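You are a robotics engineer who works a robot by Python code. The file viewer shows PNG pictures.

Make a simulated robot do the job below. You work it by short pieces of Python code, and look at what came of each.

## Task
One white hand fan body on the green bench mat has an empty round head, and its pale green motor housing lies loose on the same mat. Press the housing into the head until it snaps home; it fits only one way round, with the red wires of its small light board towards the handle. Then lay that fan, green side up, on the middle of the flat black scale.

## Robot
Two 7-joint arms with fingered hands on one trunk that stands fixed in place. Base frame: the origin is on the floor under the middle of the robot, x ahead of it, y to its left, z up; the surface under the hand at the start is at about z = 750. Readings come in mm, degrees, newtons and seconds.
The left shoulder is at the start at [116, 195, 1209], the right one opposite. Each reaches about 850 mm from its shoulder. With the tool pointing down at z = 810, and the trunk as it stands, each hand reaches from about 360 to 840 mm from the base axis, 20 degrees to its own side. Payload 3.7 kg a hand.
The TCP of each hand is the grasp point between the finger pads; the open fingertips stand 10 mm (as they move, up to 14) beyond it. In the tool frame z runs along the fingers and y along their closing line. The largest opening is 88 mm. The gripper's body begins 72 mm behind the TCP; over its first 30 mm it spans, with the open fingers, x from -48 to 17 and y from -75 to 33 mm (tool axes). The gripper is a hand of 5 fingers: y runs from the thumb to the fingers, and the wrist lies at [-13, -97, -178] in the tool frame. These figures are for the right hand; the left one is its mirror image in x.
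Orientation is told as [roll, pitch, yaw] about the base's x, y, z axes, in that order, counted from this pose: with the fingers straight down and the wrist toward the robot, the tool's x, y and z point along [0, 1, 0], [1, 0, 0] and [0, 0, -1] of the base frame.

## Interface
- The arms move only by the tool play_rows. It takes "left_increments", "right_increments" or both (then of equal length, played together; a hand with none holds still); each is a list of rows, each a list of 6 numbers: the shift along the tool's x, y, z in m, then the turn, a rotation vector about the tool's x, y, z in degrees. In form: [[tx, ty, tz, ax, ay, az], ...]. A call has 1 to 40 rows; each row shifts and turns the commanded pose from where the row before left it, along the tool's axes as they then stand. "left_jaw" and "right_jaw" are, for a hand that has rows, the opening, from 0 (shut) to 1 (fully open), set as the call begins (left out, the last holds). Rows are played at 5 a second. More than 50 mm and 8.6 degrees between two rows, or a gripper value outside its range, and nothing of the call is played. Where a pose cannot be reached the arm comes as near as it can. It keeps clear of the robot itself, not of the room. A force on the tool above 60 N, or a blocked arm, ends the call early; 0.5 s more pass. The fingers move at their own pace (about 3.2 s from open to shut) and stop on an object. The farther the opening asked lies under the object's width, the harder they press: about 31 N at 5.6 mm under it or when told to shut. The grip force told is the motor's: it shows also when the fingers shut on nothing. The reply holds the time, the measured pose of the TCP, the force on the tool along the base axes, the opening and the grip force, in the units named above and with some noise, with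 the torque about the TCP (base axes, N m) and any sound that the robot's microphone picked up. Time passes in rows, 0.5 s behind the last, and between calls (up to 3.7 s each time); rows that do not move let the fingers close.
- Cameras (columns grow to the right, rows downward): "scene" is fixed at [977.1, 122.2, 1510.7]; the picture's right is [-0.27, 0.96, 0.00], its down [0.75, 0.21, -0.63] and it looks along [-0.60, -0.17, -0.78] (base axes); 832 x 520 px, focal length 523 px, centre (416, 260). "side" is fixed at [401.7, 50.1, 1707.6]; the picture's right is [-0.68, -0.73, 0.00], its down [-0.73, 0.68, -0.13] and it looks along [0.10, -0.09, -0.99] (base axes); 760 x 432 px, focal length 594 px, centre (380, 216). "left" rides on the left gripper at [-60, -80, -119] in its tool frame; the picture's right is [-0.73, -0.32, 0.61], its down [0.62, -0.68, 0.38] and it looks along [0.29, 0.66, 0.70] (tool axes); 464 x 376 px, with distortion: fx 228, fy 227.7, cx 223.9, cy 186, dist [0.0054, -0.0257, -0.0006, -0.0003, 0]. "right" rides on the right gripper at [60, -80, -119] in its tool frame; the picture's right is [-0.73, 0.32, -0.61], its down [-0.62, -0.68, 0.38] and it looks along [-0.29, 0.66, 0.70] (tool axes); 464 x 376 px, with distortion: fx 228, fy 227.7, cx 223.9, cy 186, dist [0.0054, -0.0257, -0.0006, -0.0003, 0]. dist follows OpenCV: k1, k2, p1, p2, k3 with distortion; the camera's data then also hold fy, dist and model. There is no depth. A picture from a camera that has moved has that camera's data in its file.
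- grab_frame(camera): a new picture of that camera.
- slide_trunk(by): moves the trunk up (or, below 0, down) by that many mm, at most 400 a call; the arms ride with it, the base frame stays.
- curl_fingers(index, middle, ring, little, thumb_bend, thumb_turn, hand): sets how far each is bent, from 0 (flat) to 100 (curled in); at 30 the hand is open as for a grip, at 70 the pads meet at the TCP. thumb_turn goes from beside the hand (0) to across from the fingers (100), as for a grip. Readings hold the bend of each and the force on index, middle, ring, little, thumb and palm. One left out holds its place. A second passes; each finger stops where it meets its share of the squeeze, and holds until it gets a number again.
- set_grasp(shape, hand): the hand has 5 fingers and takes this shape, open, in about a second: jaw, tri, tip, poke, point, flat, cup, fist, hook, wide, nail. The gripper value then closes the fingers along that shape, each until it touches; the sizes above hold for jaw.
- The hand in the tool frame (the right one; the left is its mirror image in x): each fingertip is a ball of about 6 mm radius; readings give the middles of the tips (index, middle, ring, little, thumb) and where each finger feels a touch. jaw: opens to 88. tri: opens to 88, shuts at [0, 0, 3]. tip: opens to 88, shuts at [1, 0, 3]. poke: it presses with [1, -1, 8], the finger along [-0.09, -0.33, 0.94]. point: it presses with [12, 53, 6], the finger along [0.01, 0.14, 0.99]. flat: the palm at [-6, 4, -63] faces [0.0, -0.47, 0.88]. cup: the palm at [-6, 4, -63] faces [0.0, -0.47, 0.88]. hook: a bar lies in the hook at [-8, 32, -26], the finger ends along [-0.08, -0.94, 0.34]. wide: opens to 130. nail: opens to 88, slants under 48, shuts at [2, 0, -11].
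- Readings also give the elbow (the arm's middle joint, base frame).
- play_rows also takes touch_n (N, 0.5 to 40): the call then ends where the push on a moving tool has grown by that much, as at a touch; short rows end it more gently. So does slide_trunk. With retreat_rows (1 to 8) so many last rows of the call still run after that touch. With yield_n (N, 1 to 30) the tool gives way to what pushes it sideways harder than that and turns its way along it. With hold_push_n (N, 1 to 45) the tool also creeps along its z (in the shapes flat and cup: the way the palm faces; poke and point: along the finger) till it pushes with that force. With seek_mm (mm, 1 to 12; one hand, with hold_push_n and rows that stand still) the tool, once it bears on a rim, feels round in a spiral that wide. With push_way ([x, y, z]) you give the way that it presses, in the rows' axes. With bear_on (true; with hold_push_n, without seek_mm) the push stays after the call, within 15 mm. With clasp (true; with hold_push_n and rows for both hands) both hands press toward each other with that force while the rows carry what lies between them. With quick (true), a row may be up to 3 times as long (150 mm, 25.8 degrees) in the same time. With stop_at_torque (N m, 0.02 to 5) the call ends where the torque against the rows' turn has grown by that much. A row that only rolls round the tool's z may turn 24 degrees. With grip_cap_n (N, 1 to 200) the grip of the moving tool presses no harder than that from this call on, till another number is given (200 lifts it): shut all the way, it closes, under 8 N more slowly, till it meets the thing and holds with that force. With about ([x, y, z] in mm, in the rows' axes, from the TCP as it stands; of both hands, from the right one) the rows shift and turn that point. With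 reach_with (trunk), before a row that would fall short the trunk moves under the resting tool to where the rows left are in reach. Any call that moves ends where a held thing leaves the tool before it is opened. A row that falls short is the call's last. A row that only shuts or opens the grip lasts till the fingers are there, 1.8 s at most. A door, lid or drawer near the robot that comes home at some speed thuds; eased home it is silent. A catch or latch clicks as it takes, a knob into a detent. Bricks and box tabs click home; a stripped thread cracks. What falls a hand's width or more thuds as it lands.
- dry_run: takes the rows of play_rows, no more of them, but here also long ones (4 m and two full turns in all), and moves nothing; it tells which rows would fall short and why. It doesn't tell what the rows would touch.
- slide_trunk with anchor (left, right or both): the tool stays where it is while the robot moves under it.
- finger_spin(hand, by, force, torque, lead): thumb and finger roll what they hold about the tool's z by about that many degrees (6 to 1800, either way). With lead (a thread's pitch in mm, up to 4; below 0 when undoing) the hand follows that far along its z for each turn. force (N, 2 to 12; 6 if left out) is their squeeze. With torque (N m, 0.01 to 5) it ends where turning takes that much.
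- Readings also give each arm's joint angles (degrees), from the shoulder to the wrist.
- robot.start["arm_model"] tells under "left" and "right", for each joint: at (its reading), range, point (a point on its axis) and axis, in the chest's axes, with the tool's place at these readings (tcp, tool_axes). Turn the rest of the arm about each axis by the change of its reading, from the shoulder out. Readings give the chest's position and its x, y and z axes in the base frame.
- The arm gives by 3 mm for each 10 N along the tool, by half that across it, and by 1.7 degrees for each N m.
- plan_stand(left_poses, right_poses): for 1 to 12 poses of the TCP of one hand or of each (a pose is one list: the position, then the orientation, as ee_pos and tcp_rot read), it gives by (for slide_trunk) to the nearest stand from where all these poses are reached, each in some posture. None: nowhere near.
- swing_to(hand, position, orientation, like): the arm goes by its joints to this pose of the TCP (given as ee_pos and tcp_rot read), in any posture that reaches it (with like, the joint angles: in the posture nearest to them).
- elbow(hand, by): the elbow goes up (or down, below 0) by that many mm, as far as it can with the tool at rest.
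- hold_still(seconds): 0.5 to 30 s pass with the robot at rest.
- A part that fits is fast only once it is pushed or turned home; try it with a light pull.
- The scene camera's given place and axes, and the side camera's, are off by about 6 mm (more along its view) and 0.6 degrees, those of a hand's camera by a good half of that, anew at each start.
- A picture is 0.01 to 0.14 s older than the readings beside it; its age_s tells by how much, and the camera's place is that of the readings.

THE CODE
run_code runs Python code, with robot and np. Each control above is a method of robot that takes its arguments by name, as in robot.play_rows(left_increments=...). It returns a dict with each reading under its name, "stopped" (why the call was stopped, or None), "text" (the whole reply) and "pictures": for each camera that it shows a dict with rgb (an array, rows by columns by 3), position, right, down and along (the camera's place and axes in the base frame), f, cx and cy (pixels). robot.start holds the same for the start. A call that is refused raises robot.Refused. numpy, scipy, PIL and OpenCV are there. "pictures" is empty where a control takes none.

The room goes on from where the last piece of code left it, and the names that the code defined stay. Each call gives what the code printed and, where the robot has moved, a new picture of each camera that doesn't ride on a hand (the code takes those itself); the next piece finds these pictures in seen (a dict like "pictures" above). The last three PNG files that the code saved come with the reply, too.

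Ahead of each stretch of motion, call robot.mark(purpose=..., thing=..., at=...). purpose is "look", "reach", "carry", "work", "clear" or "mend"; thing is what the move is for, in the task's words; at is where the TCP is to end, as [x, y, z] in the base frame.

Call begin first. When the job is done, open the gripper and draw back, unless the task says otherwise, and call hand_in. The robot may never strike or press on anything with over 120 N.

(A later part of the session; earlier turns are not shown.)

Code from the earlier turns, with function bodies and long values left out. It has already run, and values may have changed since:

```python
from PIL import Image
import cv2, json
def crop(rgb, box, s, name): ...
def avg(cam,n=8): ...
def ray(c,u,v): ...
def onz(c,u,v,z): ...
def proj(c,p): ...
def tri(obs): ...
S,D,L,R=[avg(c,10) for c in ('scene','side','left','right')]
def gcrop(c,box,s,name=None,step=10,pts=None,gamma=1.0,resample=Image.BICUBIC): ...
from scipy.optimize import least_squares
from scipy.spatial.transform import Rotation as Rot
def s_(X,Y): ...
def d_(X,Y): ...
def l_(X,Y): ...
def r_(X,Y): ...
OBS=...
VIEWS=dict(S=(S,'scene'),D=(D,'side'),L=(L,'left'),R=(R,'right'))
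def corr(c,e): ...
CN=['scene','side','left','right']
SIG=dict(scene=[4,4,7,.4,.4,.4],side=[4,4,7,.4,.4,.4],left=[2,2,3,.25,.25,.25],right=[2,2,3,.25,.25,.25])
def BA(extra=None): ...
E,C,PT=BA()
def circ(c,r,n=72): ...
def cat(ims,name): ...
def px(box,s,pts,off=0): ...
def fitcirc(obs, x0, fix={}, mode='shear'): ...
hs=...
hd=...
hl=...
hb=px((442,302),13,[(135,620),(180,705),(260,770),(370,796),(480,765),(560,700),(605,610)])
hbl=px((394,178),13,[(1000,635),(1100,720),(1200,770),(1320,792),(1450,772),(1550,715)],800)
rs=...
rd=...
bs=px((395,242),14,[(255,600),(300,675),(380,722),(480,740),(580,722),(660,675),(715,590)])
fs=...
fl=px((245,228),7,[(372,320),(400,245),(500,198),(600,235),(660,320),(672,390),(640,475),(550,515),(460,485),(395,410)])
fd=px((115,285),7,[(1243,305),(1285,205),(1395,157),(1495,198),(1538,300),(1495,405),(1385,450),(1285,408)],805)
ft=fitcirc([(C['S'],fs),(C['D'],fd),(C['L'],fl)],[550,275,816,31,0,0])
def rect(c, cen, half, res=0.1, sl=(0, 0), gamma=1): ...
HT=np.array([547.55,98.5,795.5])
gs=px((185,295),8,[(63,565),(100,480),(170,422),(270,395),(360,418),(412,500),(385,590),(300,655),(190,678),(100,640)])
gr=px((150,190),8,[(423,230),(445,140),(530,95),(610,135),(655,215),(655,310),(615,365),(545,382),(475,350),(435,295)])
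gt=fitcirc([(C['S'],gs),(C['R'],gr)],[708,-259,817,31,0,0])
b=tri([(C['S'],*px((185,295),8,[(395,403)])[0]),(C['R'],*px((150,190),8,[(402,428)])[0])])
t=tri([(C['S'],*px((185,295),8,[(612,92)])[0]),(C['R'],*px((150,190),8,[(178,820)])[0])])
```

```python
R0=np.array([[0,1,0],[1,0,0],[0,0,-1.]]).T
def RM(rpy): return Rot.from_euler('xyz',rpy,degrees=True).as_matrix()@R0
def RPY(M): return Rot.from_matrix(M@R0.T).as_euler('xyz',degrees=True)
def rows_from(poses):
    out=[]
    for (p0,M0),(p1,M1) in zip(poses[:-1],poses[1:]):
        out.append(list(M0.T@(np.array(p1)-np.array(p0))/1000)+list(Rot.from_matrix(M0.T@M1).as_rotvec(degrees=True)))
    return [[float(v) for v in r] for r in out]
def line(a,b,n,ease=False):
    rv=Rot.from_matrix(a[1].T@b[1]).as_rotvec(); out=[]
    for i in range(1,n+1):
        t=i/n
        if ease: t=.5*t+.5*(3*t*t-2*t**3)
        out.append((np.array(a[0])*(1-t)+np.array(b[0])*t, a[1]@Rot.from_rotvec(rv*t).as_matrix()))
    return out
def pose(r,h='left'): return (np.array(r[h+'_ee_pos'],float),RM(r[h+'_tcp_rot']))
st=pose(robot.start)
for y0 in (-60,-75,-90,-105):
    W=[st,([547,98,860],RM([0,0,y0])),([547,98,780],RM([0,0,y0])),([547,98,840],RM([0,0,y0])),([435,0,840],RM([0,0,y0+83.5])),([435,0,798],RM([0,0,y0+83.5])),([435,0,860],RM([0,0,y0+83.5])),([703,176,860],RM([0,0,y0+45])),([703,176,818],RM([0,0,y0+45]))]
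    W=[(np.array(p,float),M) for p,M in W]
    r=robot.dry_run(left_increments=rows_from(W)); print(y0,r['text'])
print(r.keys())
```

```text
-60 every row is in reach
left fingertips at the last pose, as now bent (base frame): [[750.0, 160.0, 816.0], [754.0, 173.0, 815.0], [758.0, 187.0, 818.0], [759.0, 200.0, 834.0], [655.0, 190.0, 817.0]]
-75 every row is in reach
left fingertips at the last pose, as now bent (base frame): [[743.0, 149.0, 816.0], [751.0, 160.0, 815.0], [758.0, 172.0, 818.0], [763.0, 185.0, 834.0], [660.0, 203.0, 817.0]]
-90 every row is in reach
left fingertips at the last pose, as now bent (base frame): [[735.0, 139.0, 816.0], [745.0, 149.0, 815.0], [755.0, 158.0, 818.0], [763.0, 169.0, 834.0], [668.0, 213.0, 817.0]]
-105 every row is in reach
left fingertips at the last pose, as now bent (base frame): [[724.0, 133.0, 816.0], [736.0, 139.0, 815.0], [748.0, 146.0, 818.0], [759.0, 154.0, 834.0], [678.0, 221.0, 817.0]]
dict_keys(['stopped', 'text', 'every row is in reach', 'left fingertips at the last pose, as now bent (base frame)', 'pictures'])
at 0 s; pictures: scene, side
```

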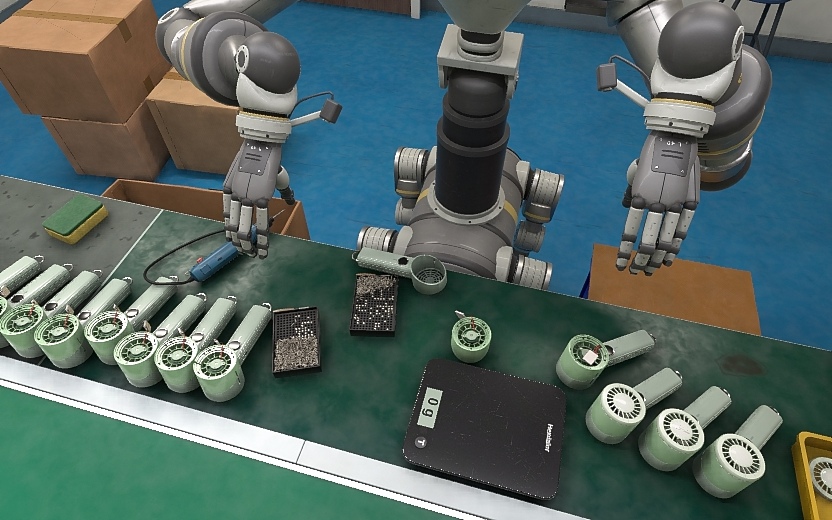

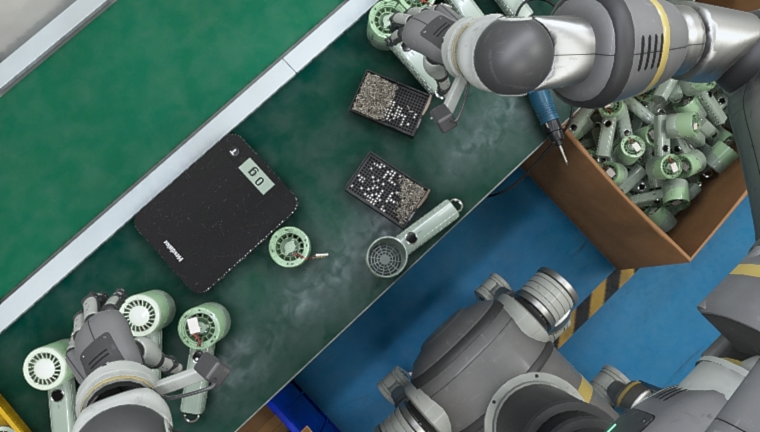

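```python
CMD=pose(robot.start)
def show(r):
    print('t',r['time'],'stopped',r['stopped'])
    for k in ('ee_pos','tcp_rot','contact_force','moment','opening','grip_force','finger forces','fingertips','joint angles'):
        print(' ',k,r.get('left_'+k))
    known=set(robot.start.keys())
    for k in r:
        if k not in known: print('  *',k,r[k])
def go(poses,**kw):
    global CMD,LAST
    r=robot.play_rows(left_increments=rows_from([CMD]+poses),**kw)
    LAST=r
    CMD=poses[-1] if not r['stopped'] else pose(r)
    show(r); return r
def PZ(p,rpy): return (np.array(p,float),RM(rpy))
robot.mark(purpose='reach',thing='pale green motor housing',at=[544,98.5,780])
r=go(line(CMD,PZ([544,98.5,845],[0,0,-90]),14,True),left_jaw=1.0)
L2=avg('left',8)
gcrop(L2,(0,0,464,376),3,'a.png',20,gamma=.75)
```

```text
t 3.3 stopped None
  ee_pos [543.7, 99.3, 845.9]
  tcp_rot [0.0, 0.0, -89.8]
  contact_force [-0.1, 0.3, -0.3]
  moment [-0.03, -0.01, 0.01]
  opening 87.4
  grip_force 0.0
  finger forces [0.1, 0.0, 0.0, 0.1, 0.0, 0.1]
  fingertips [[-4.8, 49.1, 2.3], [8.6, 49.3, 2.9], [22.9, 50.0, -0.1], [36.9, 48.1, -16.6], [-0.7, -50.2, 0.7]]
  joint angles [44.5, 30.3, -35.2, 94.8, 72.7, -82.4, -54.3]
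  * left joints allow a turn about the tool's z of [140.0, -180.0]
at 3 s; pictures: scene, side, a.png
```

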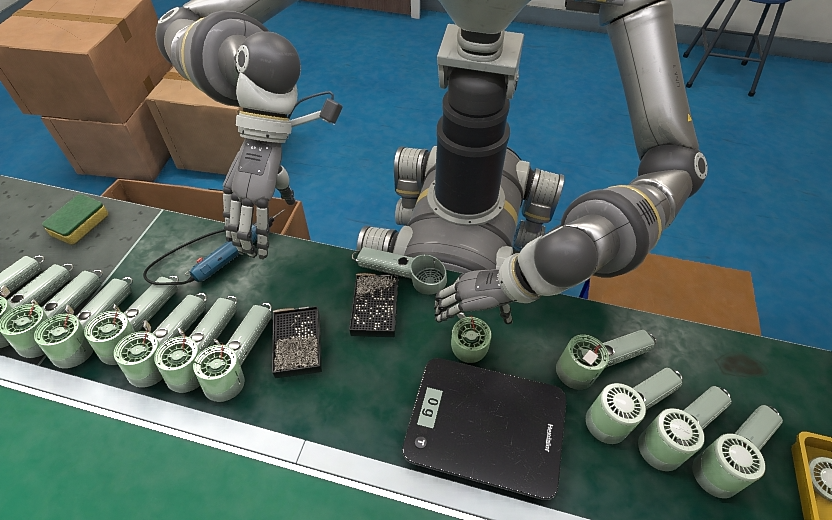

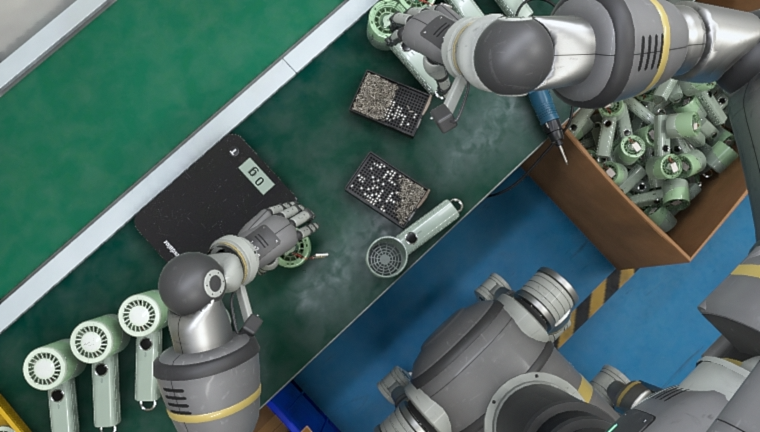

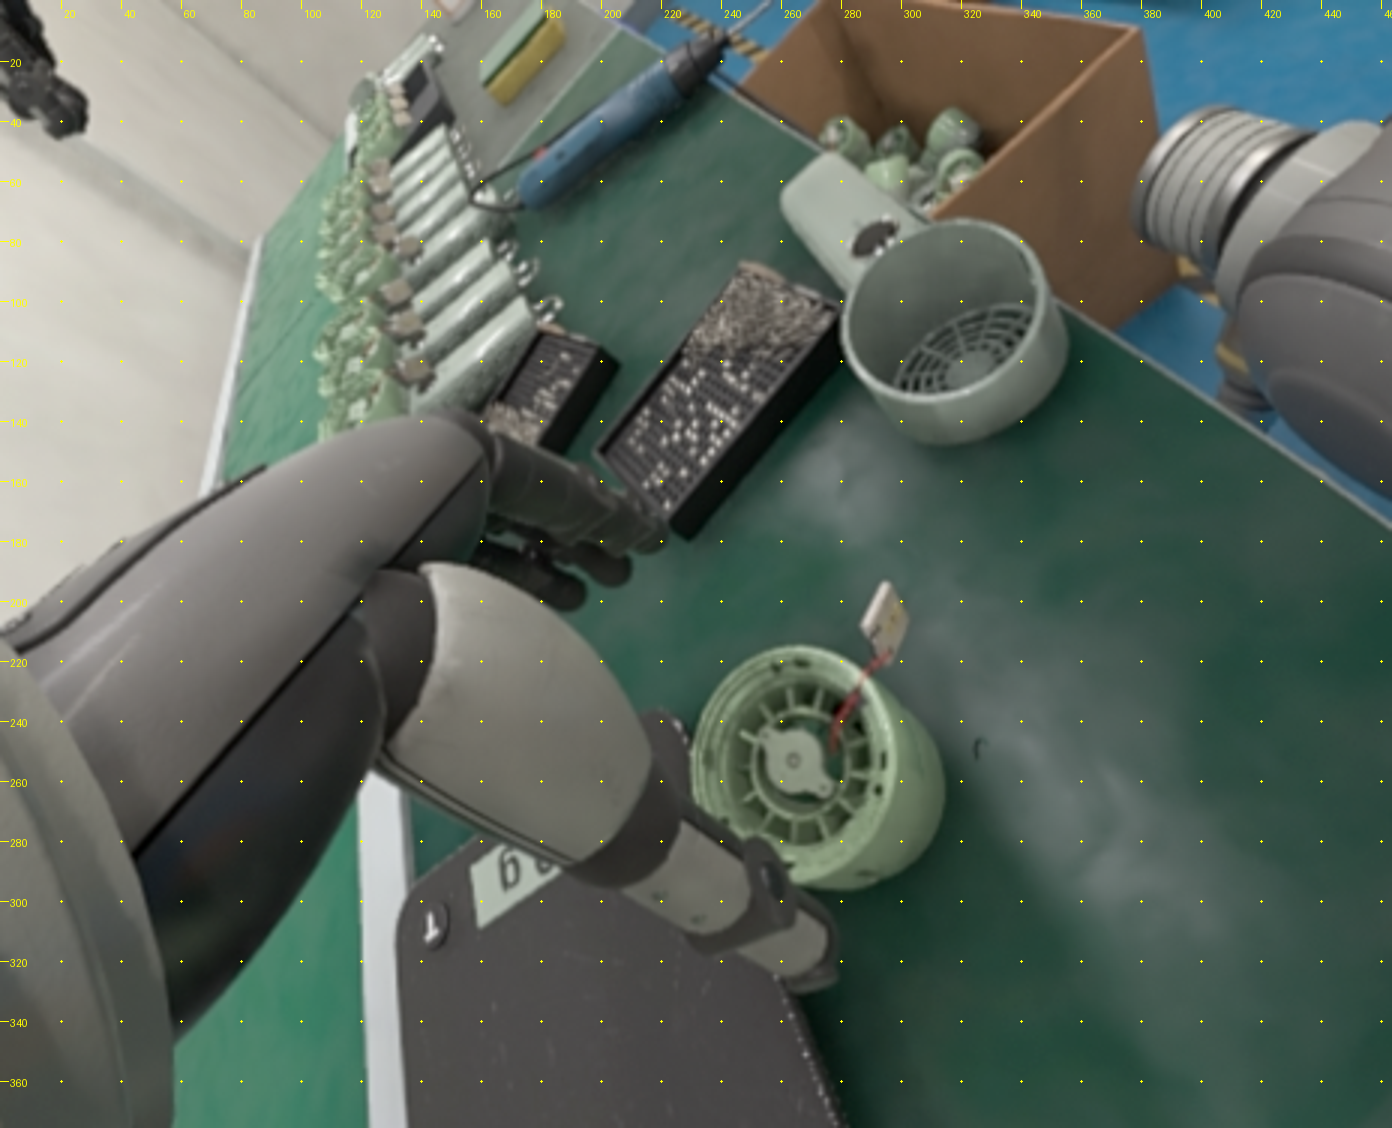

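```python
gcrop(L2,(222,186,326,304),10,'a.png',10,gamma=.8)
gcrop(L2,(252,44,366,156),10,'b.png',10,gamma=.8)
cat([gcrop(L2,(150,90,250,210),8,None,10,gamma=.6),gcrop(L2,(135,265,295,340),6,None,10,gamma=.6)],'c.png')
c=corr(L2,E['left'])
for n in ('hub','button','floor','t1a','t2c','dC','dD'): print(n,proj(c,PT[n]).round(1))
```

```text
hub [[262.5 247.5]]
button [[287.1  76.7]]
floor [[320.  118.6]]
t1a [[220.4 171.8]]
t2c [[199.8 113.3]]
dC [[159.9 305.1]]
dD [[157.4 284.9]]
at 3 s; pictures: a.png, b.png, c.png
```

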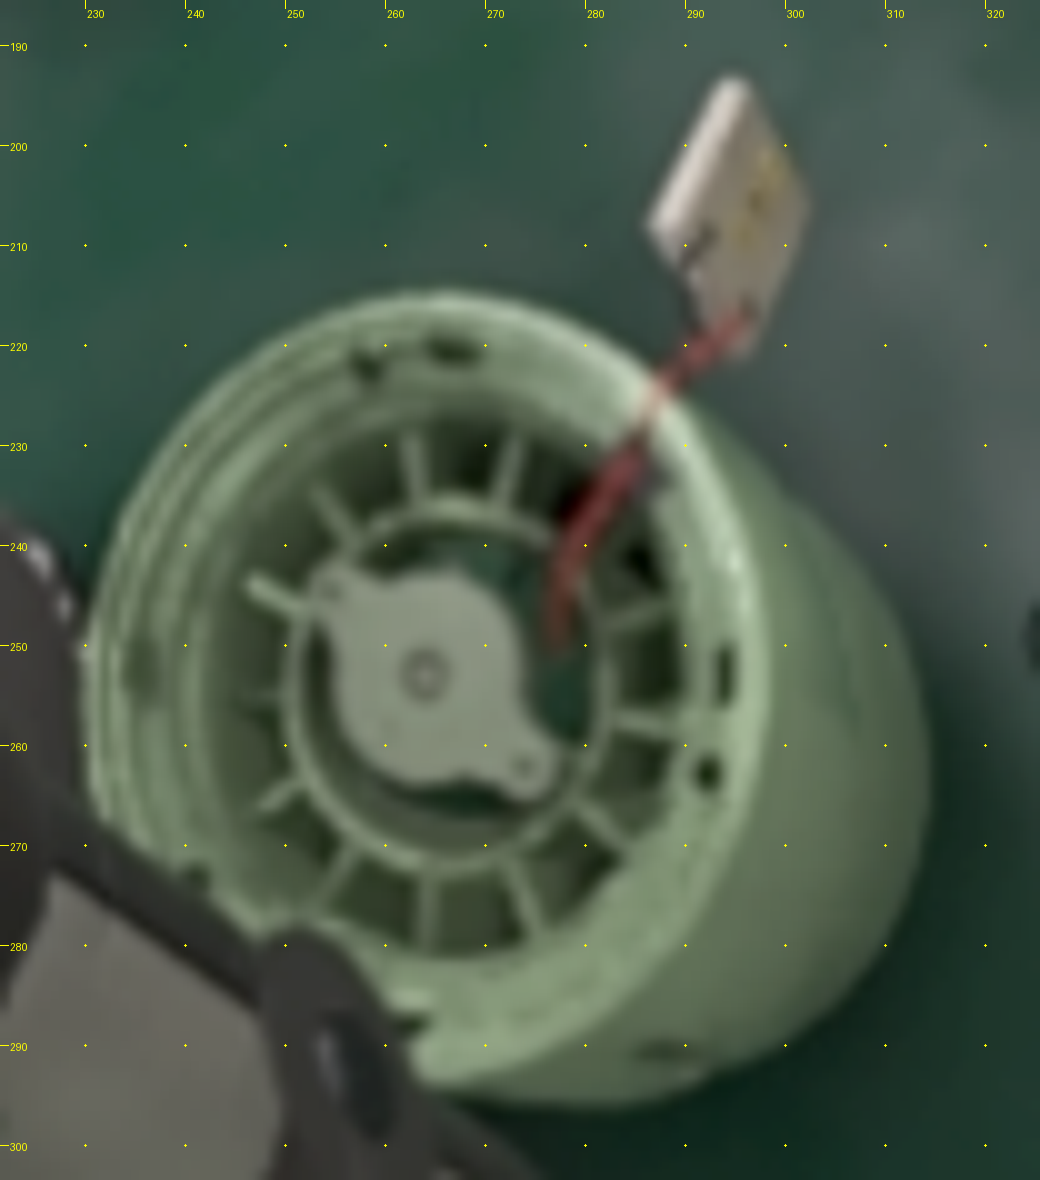

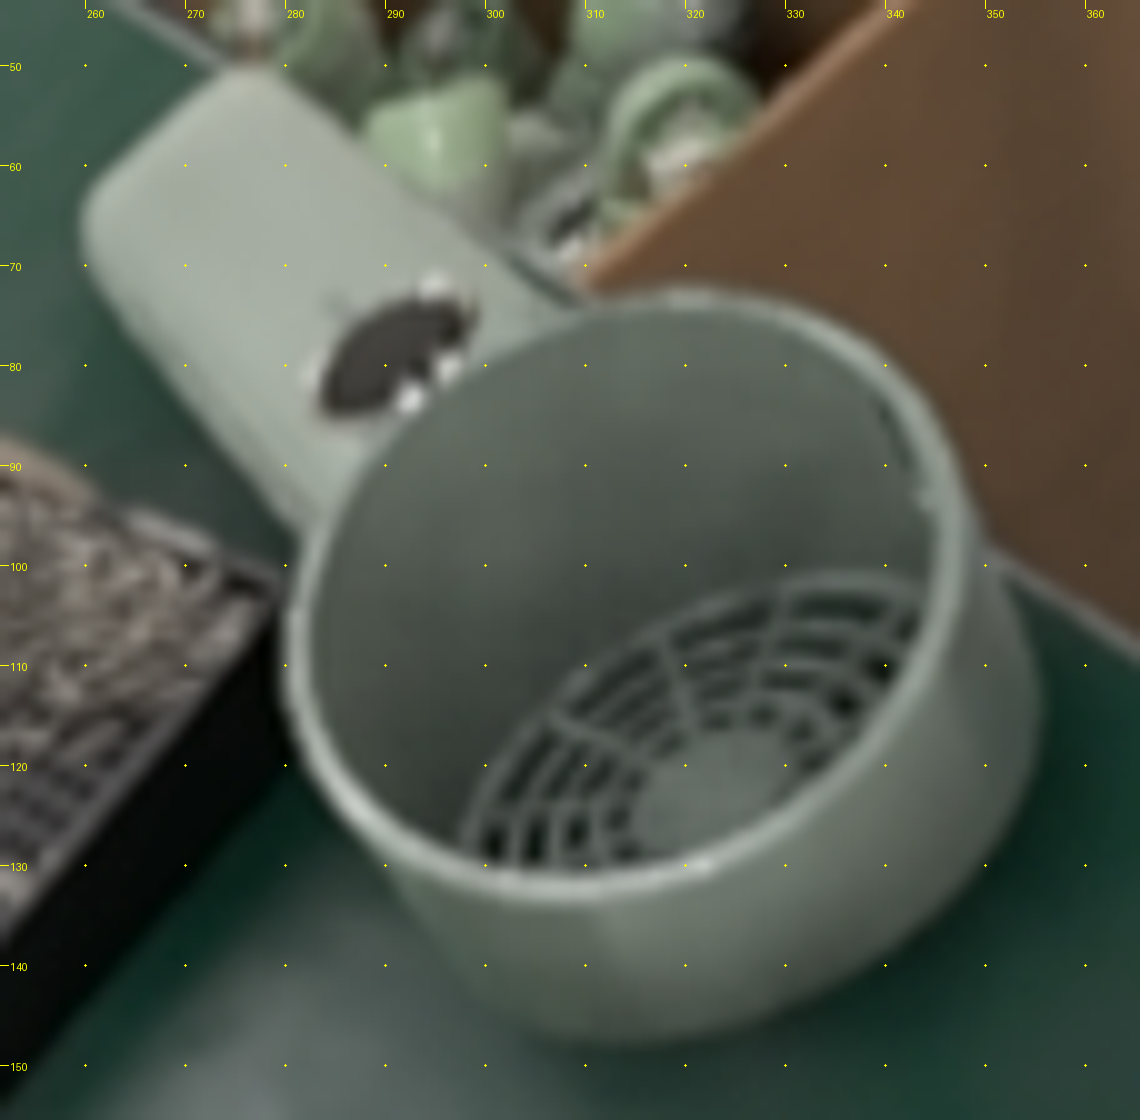

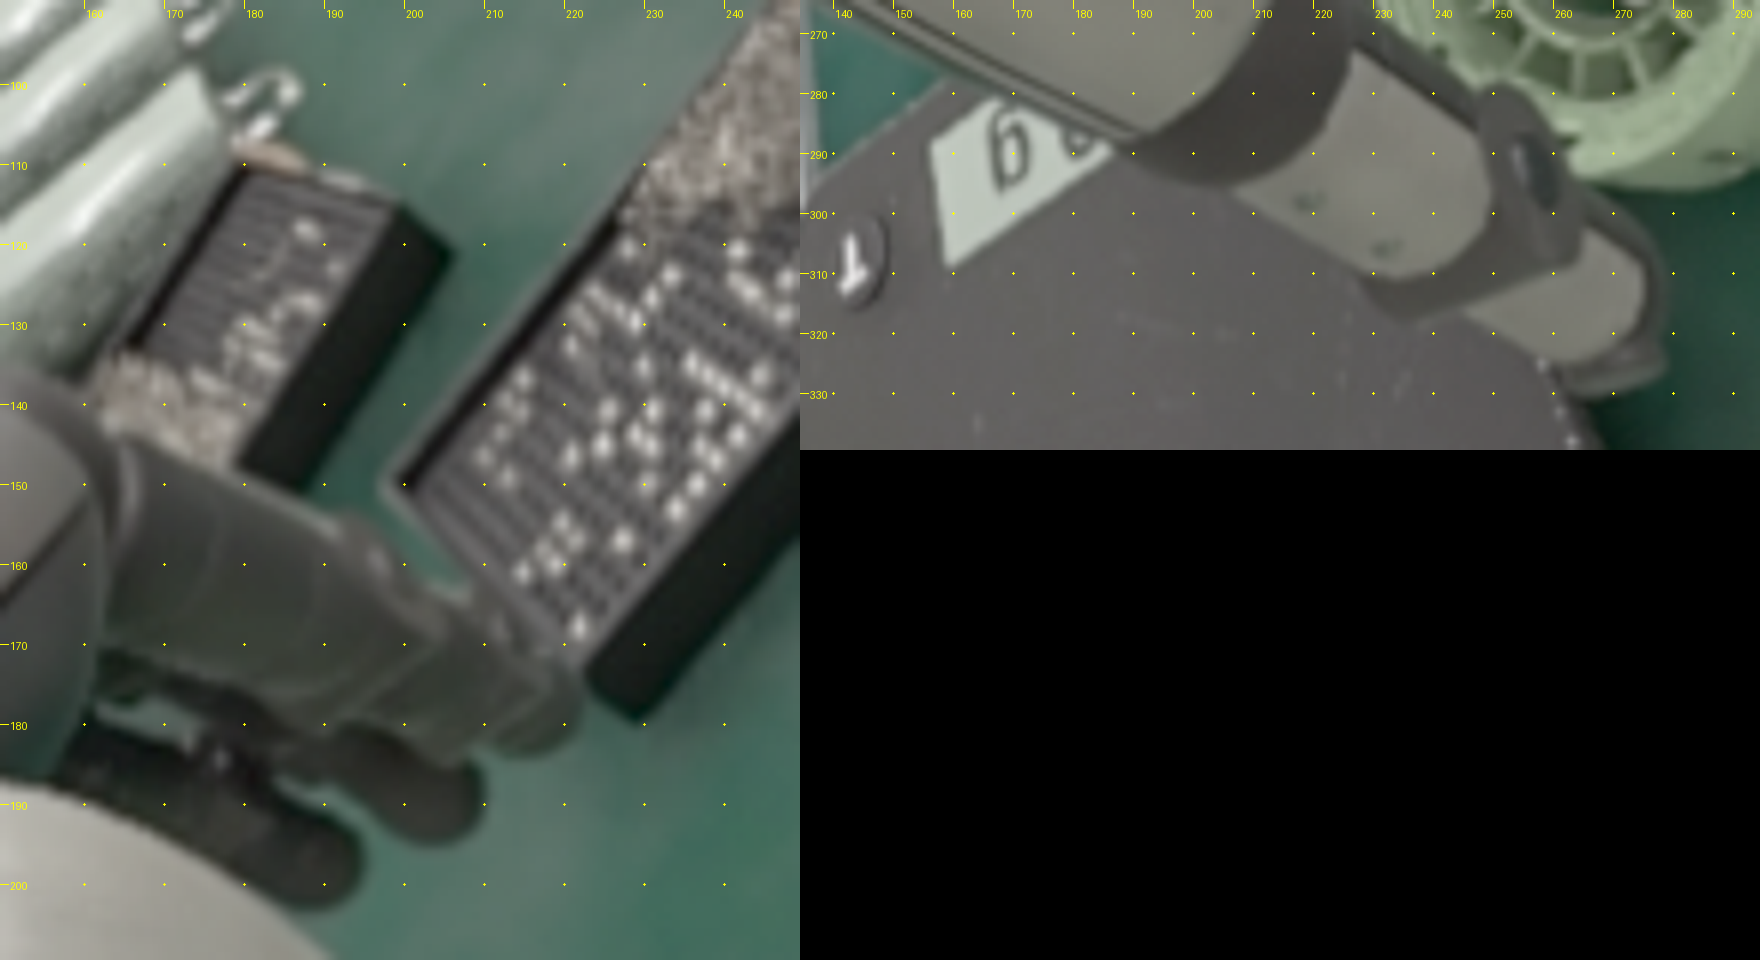

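```python
VIEWS['L2']=(L2,'left')
OBS['hub']['L2']=(264,253); OBS['button']['L2']=(290.7,79); OBS['floor']['L2']=(323,123.2)
OBS['t1b']['L2']=(196.8,150); OBS['t1a']['L2']=(222,173.8); OBS['t2c']['L2']=(200,115); OBS['dC']['L2']=(158.7,309.2); OBS['dD']['L2']=(156,288.3)
pL2=pose(LAST); tipsL2=np.array(LAST['left_fingertips'])
def extra(pts,C):
    w=pL2[0]+tipsL2[:3]@pL2[1].T
    return ((proj(C['L2'],w)-[[215.5,177.3],[203.3,188.5],[188.7,197]])/1.0).ravel()
def BA(extra=None,quiet=False):
    names=list(OBS); hv=[k for k in VIEWS if VIEWS[k][1]=='left']
    n0=24+6*len(hv)
    x0=np.concatenate([np.zeros(n0)]+[tri([(VIEWS[k][0],*uv) for k,uv in OBS[n].items()])[0] for n in names])
    def un(x):
        E={n:x[6*i:6*i+6] for i,n in enumerate(CN)}
        C={k:corr(v[0],E[v[1]]+(x[24+6*hv.index(k):30+6*hv.index(k)] if k in hv else 0)) for k,v in VIEWS.items()}
        pts={n:x[n0+3*i:n0+3+3*i] for i,n in enumerate(names)}
        return E,C,pts
    def f(x):
        E,C,pts=un(x)
        res=[E[n]/SIG[n] for n in CN]+[x[24:n0]/np.tile([.3,.3,.3,.05,.05,.05],len(hv))]
        for n in names:
            for k,uv in OBS[n].items(): res.append((proj(C[k],pts[n])[0]-uv)/.4)
        res.append(np.array([pts[a][2]-pts['dA'][2] for a in('dB','dC','dD')])/.2)
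        res.append(np.array([pts[a][2]-pts['t1a'][2] for a in('t1b','t2a','t2b','t2c')])/.5)
        if extra: res.append(extra(pts,C))
        return np.concatenate(res)
    s=least_squares(f,x0)
    sd=np.sqrt(np.diag(np.linalg.inv(s.jac.T@s.jac)))
    E,C,pts=un(s.x)
    for n in CN: print(n,E[n].round(2))
    print(s.x[24:n0].round(2))
    for i,n in enumerate(names): print(n,pts[n].round(1),sd[n0+3*i:n0+3+3*i].round(1),{k:(proj(C[k],pts[n])[0]-uv).round(1).tolist() for k,uv in OBS[n].items()})
    if extra: print(extra(pts,C).round(1))
    return E,C,pts
E,C,PT=BA(extra)
h2=px((222,186),10,[(85,700),(112,530),(190,395),(300,318),(440,289),(560,315),(680,400),(745,520),(770,680),(750,830),(690,955),(600,1035),(500,1080)])
print('housing top',fitcirc([(C['S'],hs),(C['D'],hd),(C['L'],hl),(C['L2'],h2)],[548,98,795,31,0,0]))
hb2=px((222,186),10,[(870,580),(915,670),(933,770),(910,890),(850,985),(770,1050),(680,1092),(600,1108)])
print('housing bottom',fitcirc([(C['S'],hb),(C['L'],hbl),(C['L2'],hb2)],[548,98,755,31,0,0],{4:0,5:0}))
print('housing bottom',fitcirc([(C['S'],hb),(C['L'],hbl),(C['L2'],hb2)],[548,98,755,31,0,0]))
r2=px((252,44),10,[(296,650),(315,545),(380,450),(480,368),(590,315),(700,298),(810,318),(900,380),(950,480),(945,590),(890,715),(800,808),(690,868),(560,887),(440,866),(350,805),(308,730)])
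print('head rim',fitcirc([(C['S'],rs),(C['D'],rd),(C['L2'],r2)],[435,0,785,31,0,0]))
b2=px((252,44),10,[(1045,710),(1020,810),(950,905),(860,980),(750,1028),(630,1046),(530,1020)])
print('head bottom',fitcirc([(C['S'],bs),(C['L2'],b2)],[435,0,755,31,0,0]))
```

```text
scene [  0.83   2.33 -10.74  -0.4    0.3    0.32]
side [ 0.68  1.6  -0.62  0.08  0.13 -0.04]
left [-1.18 -1.44  5.65 -0.09  0.28 -0.26]
right [-1.71 -1.15 -7.74  0.12 -0.31  0.09]
[ 0.03 -0.03 -0.01  0.    0.01  0.01 -0.06 -0.01  0.07 -0.01  0.   -0.02]
dA [645.6  51.  767.8] [0.9 1.  1.5] {'S': [0.1, -0.0], 'D': [-0.2, -0.1], 'L': [0.2, -0.0], 'R': [-0.0, 0.0]}
dB [645.4  76.  767.8] [0.9 0.9 1.5] {'S': [0.2, -0.4], 'D': [-0.0, -0.1], 'L': [-0.2, -0.3]}
dC [706.8  75.6 767.8] [1.1 0.9 1.5] {'S': [-0.0, 0.2], 'D': [0.3, -0.2], 'L': [-0.1, -0.2], 'R': [-0.3, -0.1], 'L2': [0.1, 0.0]}
dD [706.3  51.1 767.9] [1.1 1.  1.5] {'S': [0.1, 0.0], 'D': [0.1, -0.1], 'L': [0.0, 0.3], 'R': [0.3, 0.0], 'L2': [0.2, 0.2]}
seam1 [ 767.1 -101.5  753.8] [1.4 1.6 1.7] {'S': [0.1, -0.0], 'D': [-0.3, -0.4], 'R': [-0.0, -0.0], 'L': [0.4, 0.3]}
seam2 [ 800.8 -101.2  755.2] [1.5 1.6 1.7] {'S': [-0.1, -0.1], 'D': [0.1, 0.1], 'R': [0.1, -0.0], 'L': [-0.1, 0.1]}
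t1a [563.3 -26.5 767.6] [0.7 1.2 1.4] {'S': [-0.5, -0.2], 'D': [0.1, 0.2], 'R': [-0.4, 0.1], 'L2': [-0.8, 0.3]}
t1b [581.1 -98.  768. ] [0.8 1.4 1.5] {'S': [-0.5, -0.4], 'D': [-0.5, -0.0], 'R': [0.2, 0.1], 'L2': [0.7, 0.3]}
t2a [ 655.6 -120.4  768. ] [1.1 1.5 1.5] {'S': [-0.3, 0.4], 'D': [-0.2, 0.4], 'R': [-0.1, 0.4]}
t2b [ 685.9 -187.9  767.9] [1.2 1.8 1.5] {'S': [-0.2, 0.4], 'D': [0.0, 0.3], 'R': [-0.0, 0.2]}
t2c [ 551.7 -166.8  767. ] [0.9 1.7 1.5] {'S': [0.5, -0.6], 'D': [0.4, -0.5], 'R': [-0.0, -0.8], 'L2': [0.1, -0.3]}
hub [550.9  99.3 788.5] [0.6 0.8 1.5] {'S': [0.1, 0.1], 'D': [-0.3, -0.0], 'L': [0.1, 0.0], 'L2': [0.0, -0.2]}
board [556.6 280.4 813.9] [0.8 0.7 1.9] {'S': [0.2, 0.0], 'D': [0.2, 0.0], 'L': [0.0, -0.2]}
button [432.4 -48.5 786.8] [0.7 1.3 1.4] {'S': [0.2, -0.0], 'D': [0.3, 0.3], 'L2': [-0.3, 0.2]}
floor [437.9   3.4 755. ] [0.6 1.2 1.6] {'S': [0.0, 0.6], 'D': [-0.1, 0.0], 'L2': [0.1, -0.4]}
cap [620.1 327.9 819.5] [1.  0.9 2. ] {'S': [-0.1, 0.0], 'D': [0.1, -0.0], 'L': [-0.2, 0.1]}
hub2 [ 710.9 -258.2  809.3] [1.4 2.1 1.7] {'S': [0.3, 0.1], 'R': [0.4, 0.1]}
[-0.4  0.2  0.2 -0.4 -0.2 -0. ]
housing top (array([550.72,  99.58, 794.26,  31.48,   0.01,  -0.  ]), np.float64(0.49))
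housing bottom (array([551.51,  99.5 , 754.25,  30.25,   0.  ,   0.  ]), np.float64(0.46))
housing bottom (array([551.17, 100.54, 752.01,  29.59,  -0.  ,   0.16]), np.float64(0.37))
head rim (array([437.23,  -0.84, 784.67,  30.6 ,  -0.  ,  -0.25]), np.float64(0.39))
head bottom (array([436.57,   2.08, 751.61,  30.84,  -0.06,   0.08]), np.float64(0.22))
at 3 s; pictures: none, as the robot has not moved
```

```python
HT=np.array([550.8,99.5,794.])
def ang(v): return np.degrees(np.arctan2(v[1],v[0]))
hp=[onz(C['L2'],u,v,792.5) for u,v in [(258.3,222.3),(292.2,262.8),(241,273.2)]]
cen=np.mean(hp,0); print(cen,[ (round(ang(p-cen),1),round(np.linalg.norm(p-cen),1)) for p in hp])
e=[onz(C['L2'],u,v,788.5) for u,v in [(254.5,244.3),(274,262.3)]]; print('ears',ang(e[0]-e[1]),np.linalg.norm(e[0]-e[1]),np.mean(e,0))
rt=tri([(C['S'],*px((345,236),10,[(76,195)])[0]),(C['D'],*px((390,190),9,[(1738,108)],1100)[0])])[0]
he=tri([(C['S'],*px((345,236),10,[(160,152)])[0]),(C['D'],*px((390,190),9,[(1678,146)],1100)[0]),(C['L2'],267,56)]); 
mk=tri([(C['S'],*px((345,236),10,[(499,235)])[0]),(C['D'],*px((390,190),9,[(1365,380)],1100)[0]),(C['L2'],285.2,73.7)])
print(rt,he,mk)
RIM=np.array([437.2,-0.85,784.7])
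print([ang(p-RIM) for p in (rt,he[0],mk[0],PT['button'])])
cat([rect(C['L2'],HT-[0,0,1.5],40,.12,gamma=.8),rect(C['D'],[430,-60,775],(40,110),.2)],'a.png')
```

```text
[550.18221511  99.70833104 792.5       ] [(np.float64(-109.5), np.float64(25.8)), (np.float64(131.0), np.float64(26.1)), (np.float64(10.3), np.float64(26.1))]
ears -69.20956741803319 23.655463987967263 [551.14094884  99.25773421 788.5       ]
[ 421.43904236 -150.72902828  756.12571929] (array([ 423.31956847, -132.80954268,  777.03020733]), [array([-0.5, -0.1]), array([-0.4,  0.4]), array([ 0.2, -0.1])]) (array([430.7828315 , -64.19199306, 784.80766754]), [array([ 0.1, -0.3]), array([ 0. , -0.3]), array([0.1, 0.5])])
[np.float64(-96.00303879509795), np.float64(-96.00469155594106), np.float64(-95.78488988943872), np.float64(-95.74593772406843)]
at 3 s; pictures: a.png
```

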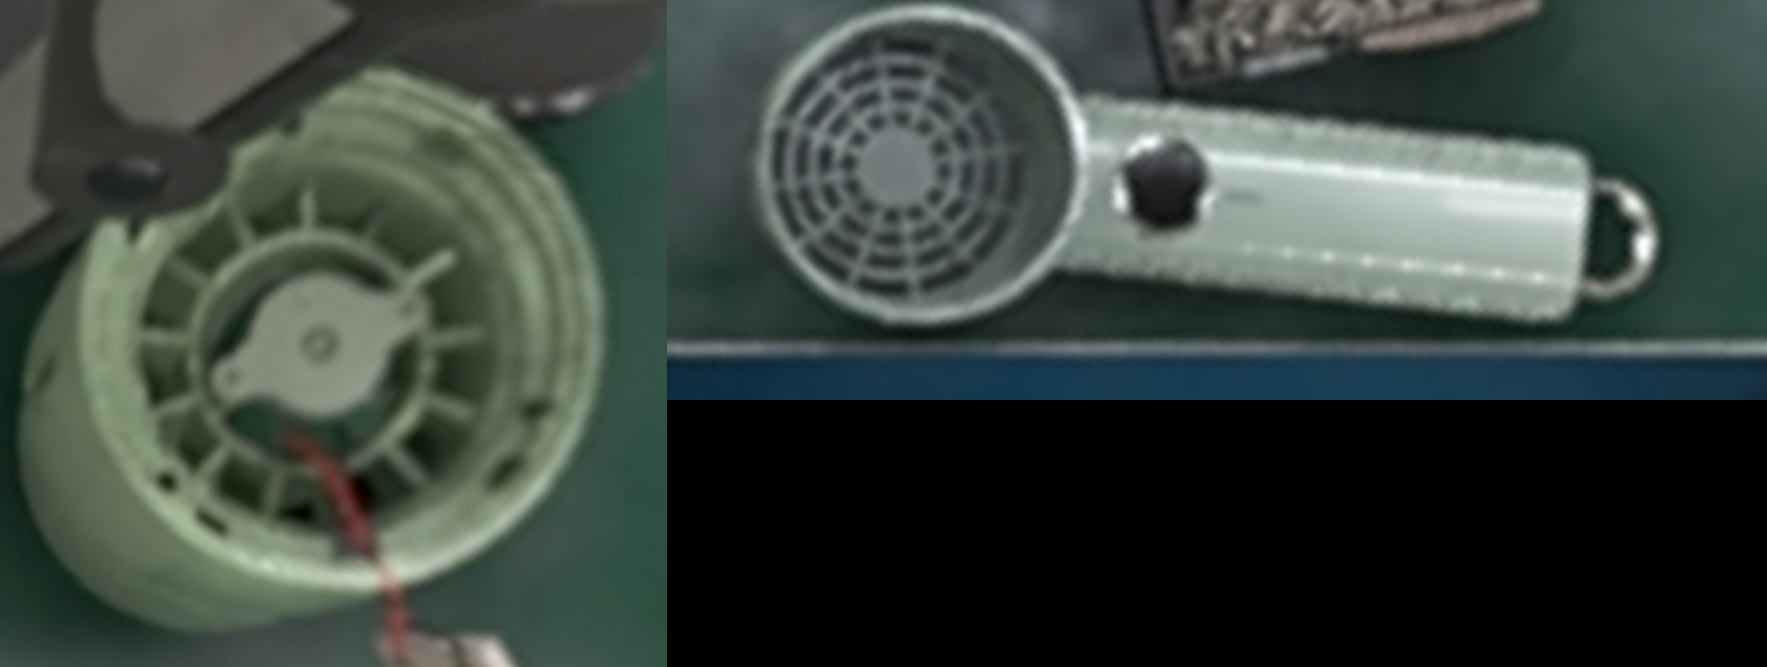

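```python
robot.mark(purpose='reach',thing='pale green motor housing',at=[547.5,99.2,781.5])
r=go(line(CMD,PZ([547.5,99.2,781.5],[0,0,-90]),5,True),left_jaw=0.92)
if not r['stopped'] and np.linalg.norm(r['left_contact_force'])<3:
    r=go([CMD]*7,left_jaw=0.5)
L3=avg('left',8); S3=avg('scene',6)
gcrop(L3,(120,120,380,376),5,'a.png',20,gamma=.75)
gcrop(S3,(420,280,540,380),9,'b.png',10,gamma=.75)
```

```text
t 4.7 stopped None
  ee_pos [547.2, 100.9, 781.9]
  tcp_rot [-0.1, 0.0, -89.8]
  contact_force [0.0, -0.6, -0.2]
  moment [0.0, 0.01, 0.01]
  opening 81.0
  grip_force 0.0
  finger forces [0.0, 0.0, 0.1, 0.0, 0.1, 0.0]
  fingertips [[-4.7, 43.4, 4.6], [9.3, 45.9, 3.9], [23.2, 46.3, 0.1], [36.5, 44.6, -13.8], [0.4, -47.2, 1.6]]
  joint angles [41.9, 27.9, -37.0, 85.7, 70.9, -76.6, -62.5]
  * left joints allow a turn about the tool's z of [130.0, -190.0]
t 7.4 stopped None
  ee_pos [547.2, 101.0, 782.1]
  tcp_rot [-0.1, 0.0, -89.8]
  contact_force [0.1, -0.1, -0.3]
  moment [0.0, 0.04, -0.01]
  opening 45.9
  grip_force 24.5
  finger forces [16.7, 11.0, 3.2, 0.0, 31.3, 0.0]
  fingertips [[-4.3, 34.4, 2.6], [8.8, 34.5, 3.3], [22.4, 27.1, 0.4], [35.7, 28.4, -9.3], [0.3, -31.8, 2.7]]
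  joint angles [41.9, 27.9, -37.0, 85.8, 70.9, -76.7, -62.4]
  * left_mean force [0.05, -0.09, 0.26]
  * left_touch [[-4.9, 31.8, 2.9], [9.0, 31.2, 2.9], [20.4, 23.7, 0.2], None, [-0.1, -29.6, 2.6]]
  * right_mean force [0.03, -0.03, -0.08]
  * left joints allow a turn about the tool's z of [130.0, -190.0]
at 7 s; pictures: scene, side, a.png, b.png
```

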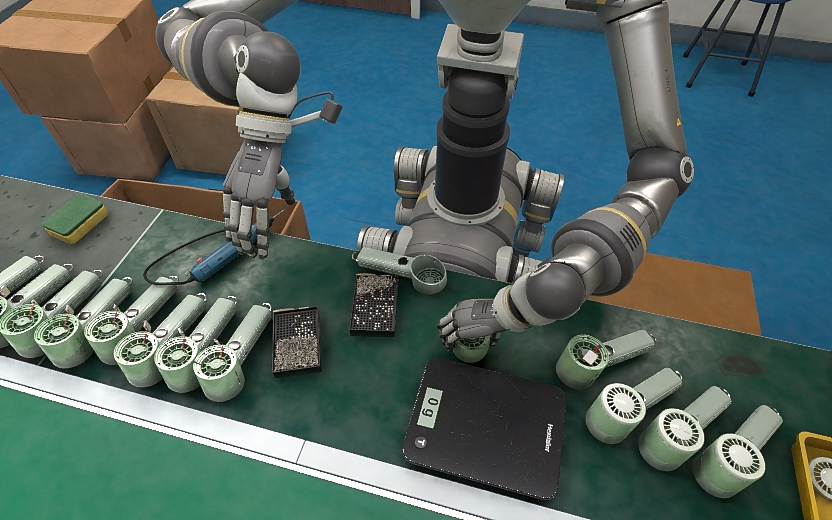

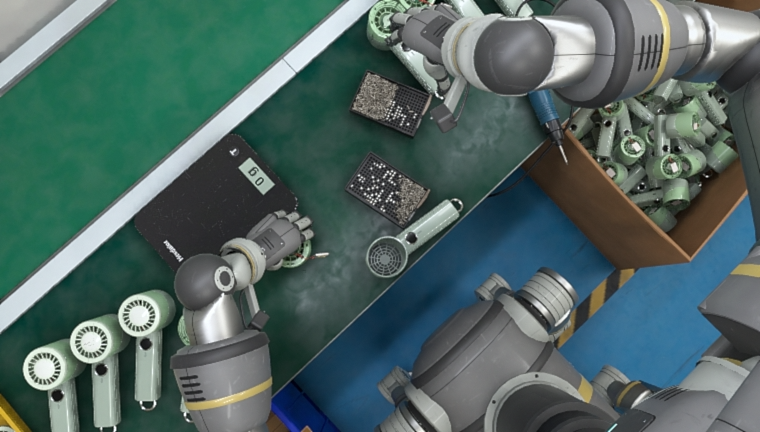

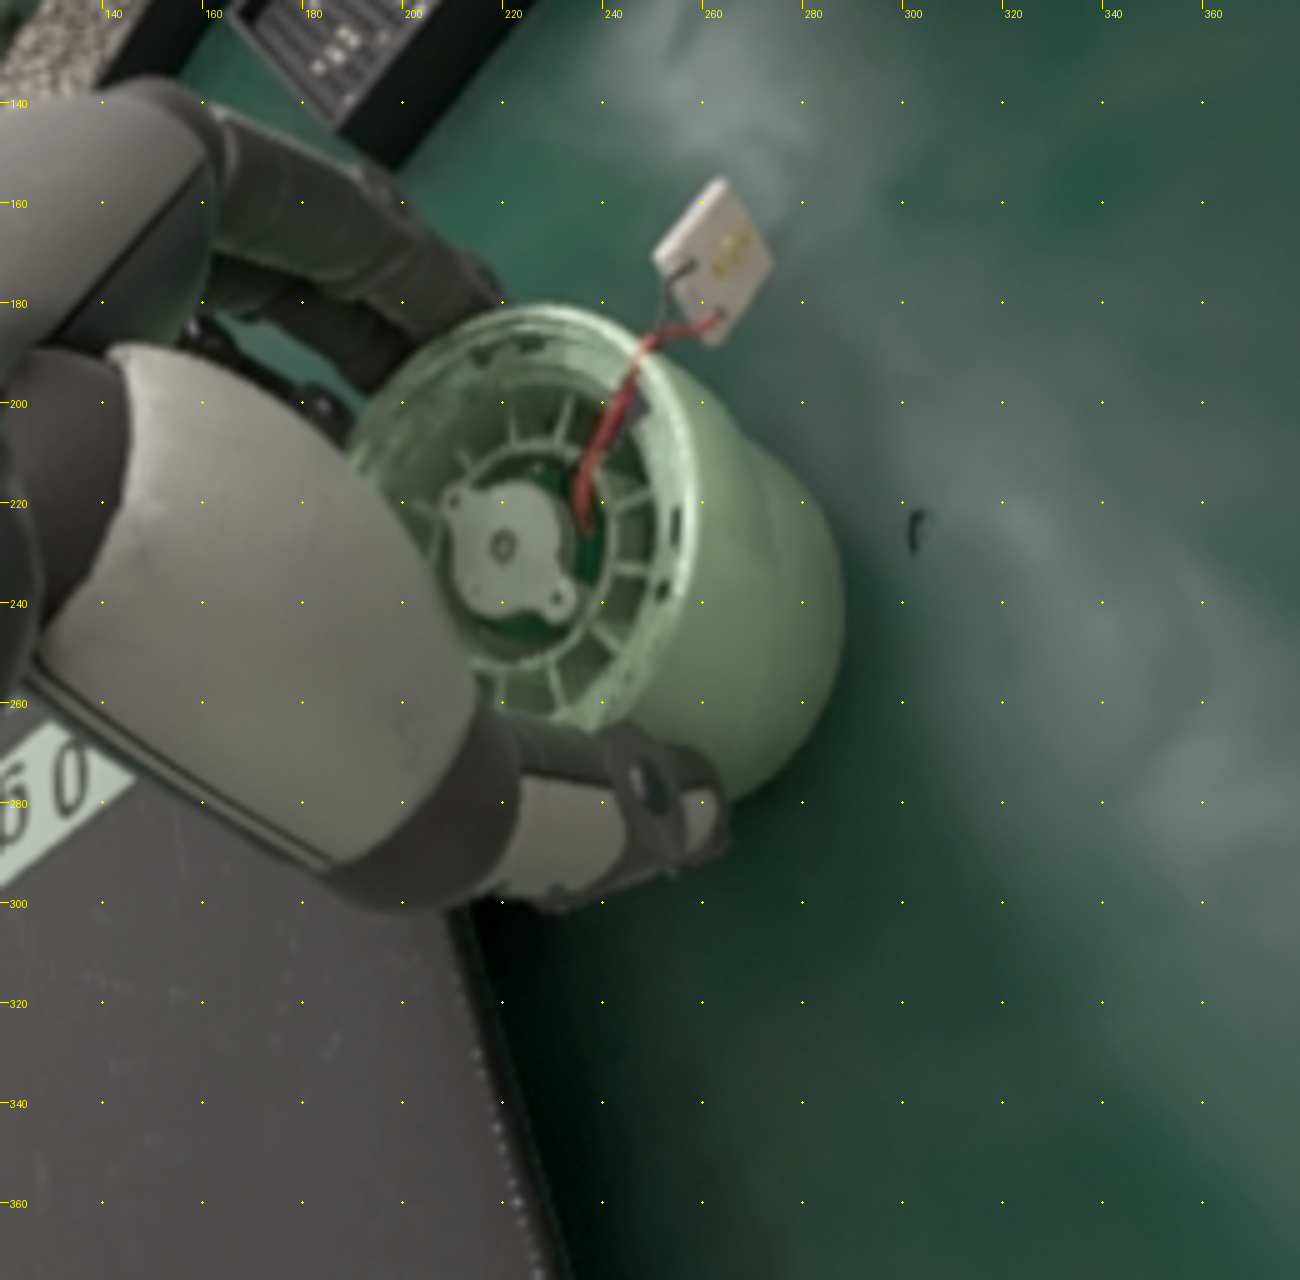

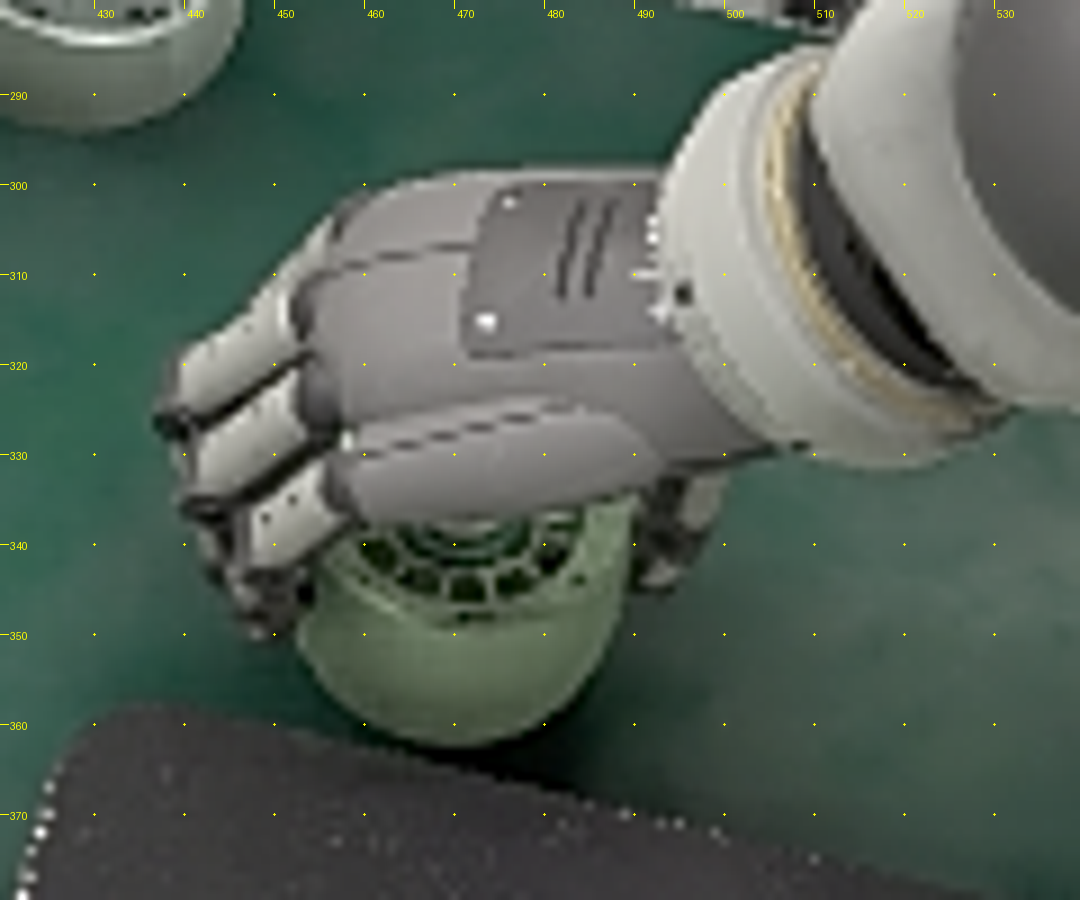

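```python
def toolcam(c,ps):
    p,M=ps; d=dict(c); d['position']=M.T@(c['position']-p)
    for k in('right','down','along'): d[k]=M.T@c[k]
    return d
def avgpose(n=8):
    rs=[robot.grab_frame(camera='left') for _ in range(n)]
    return rs
print(avgpose(1)[0].keys())
tc=toolcam(L3,pose(LAST)); print({k:tc[k].round(3) for k in('position','right','down','along')})
tc2=toolcam(L2,pL2); print({k:tc2[k].round(3) for k in('position','right','down','along')})
tc1=toolcam(L,pose(robot.start)); print({k:tc1[k].round(3) for k in('position','right','down','along')})
pL3=pose(LAST)
gcrop(L3,(180,150,300,290),9,'a.png',10,gamma=.8)
gcrop(L3,(130,0,380,165),6,'b.png',10,gamma=.8)
```

```text
dict_keys(['stopped', 'text', 'taken', 'pictures'])
{'position': array([ -58.932,  -79.505, -119.697]), 'right': array([-0.725, -0.323,  0.608]), 'down': array([ 0.624, -0.681,  0.383]), 'along': array([0.291, 0.657, 0.695])}
{'position': array([ -59.121,  -80.107, -119.   ]), 'right': array([-0.725, -0.323,  0.608]), 'down': array([ 0.624, -0.681,  0.382]), 'along': array([0.291, 0.657, 0.696])}
{'position': array([ -57.508,  -80.1  , -119.3  ]), 'right': array([-0.725, -0.322,  0.609]), 'down': array([ 0.624, -0.68 ,  0.384]), 'along': array([0.291, 0.658, 0.694])}
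at 7 s; pictures: a.png, b.png
```

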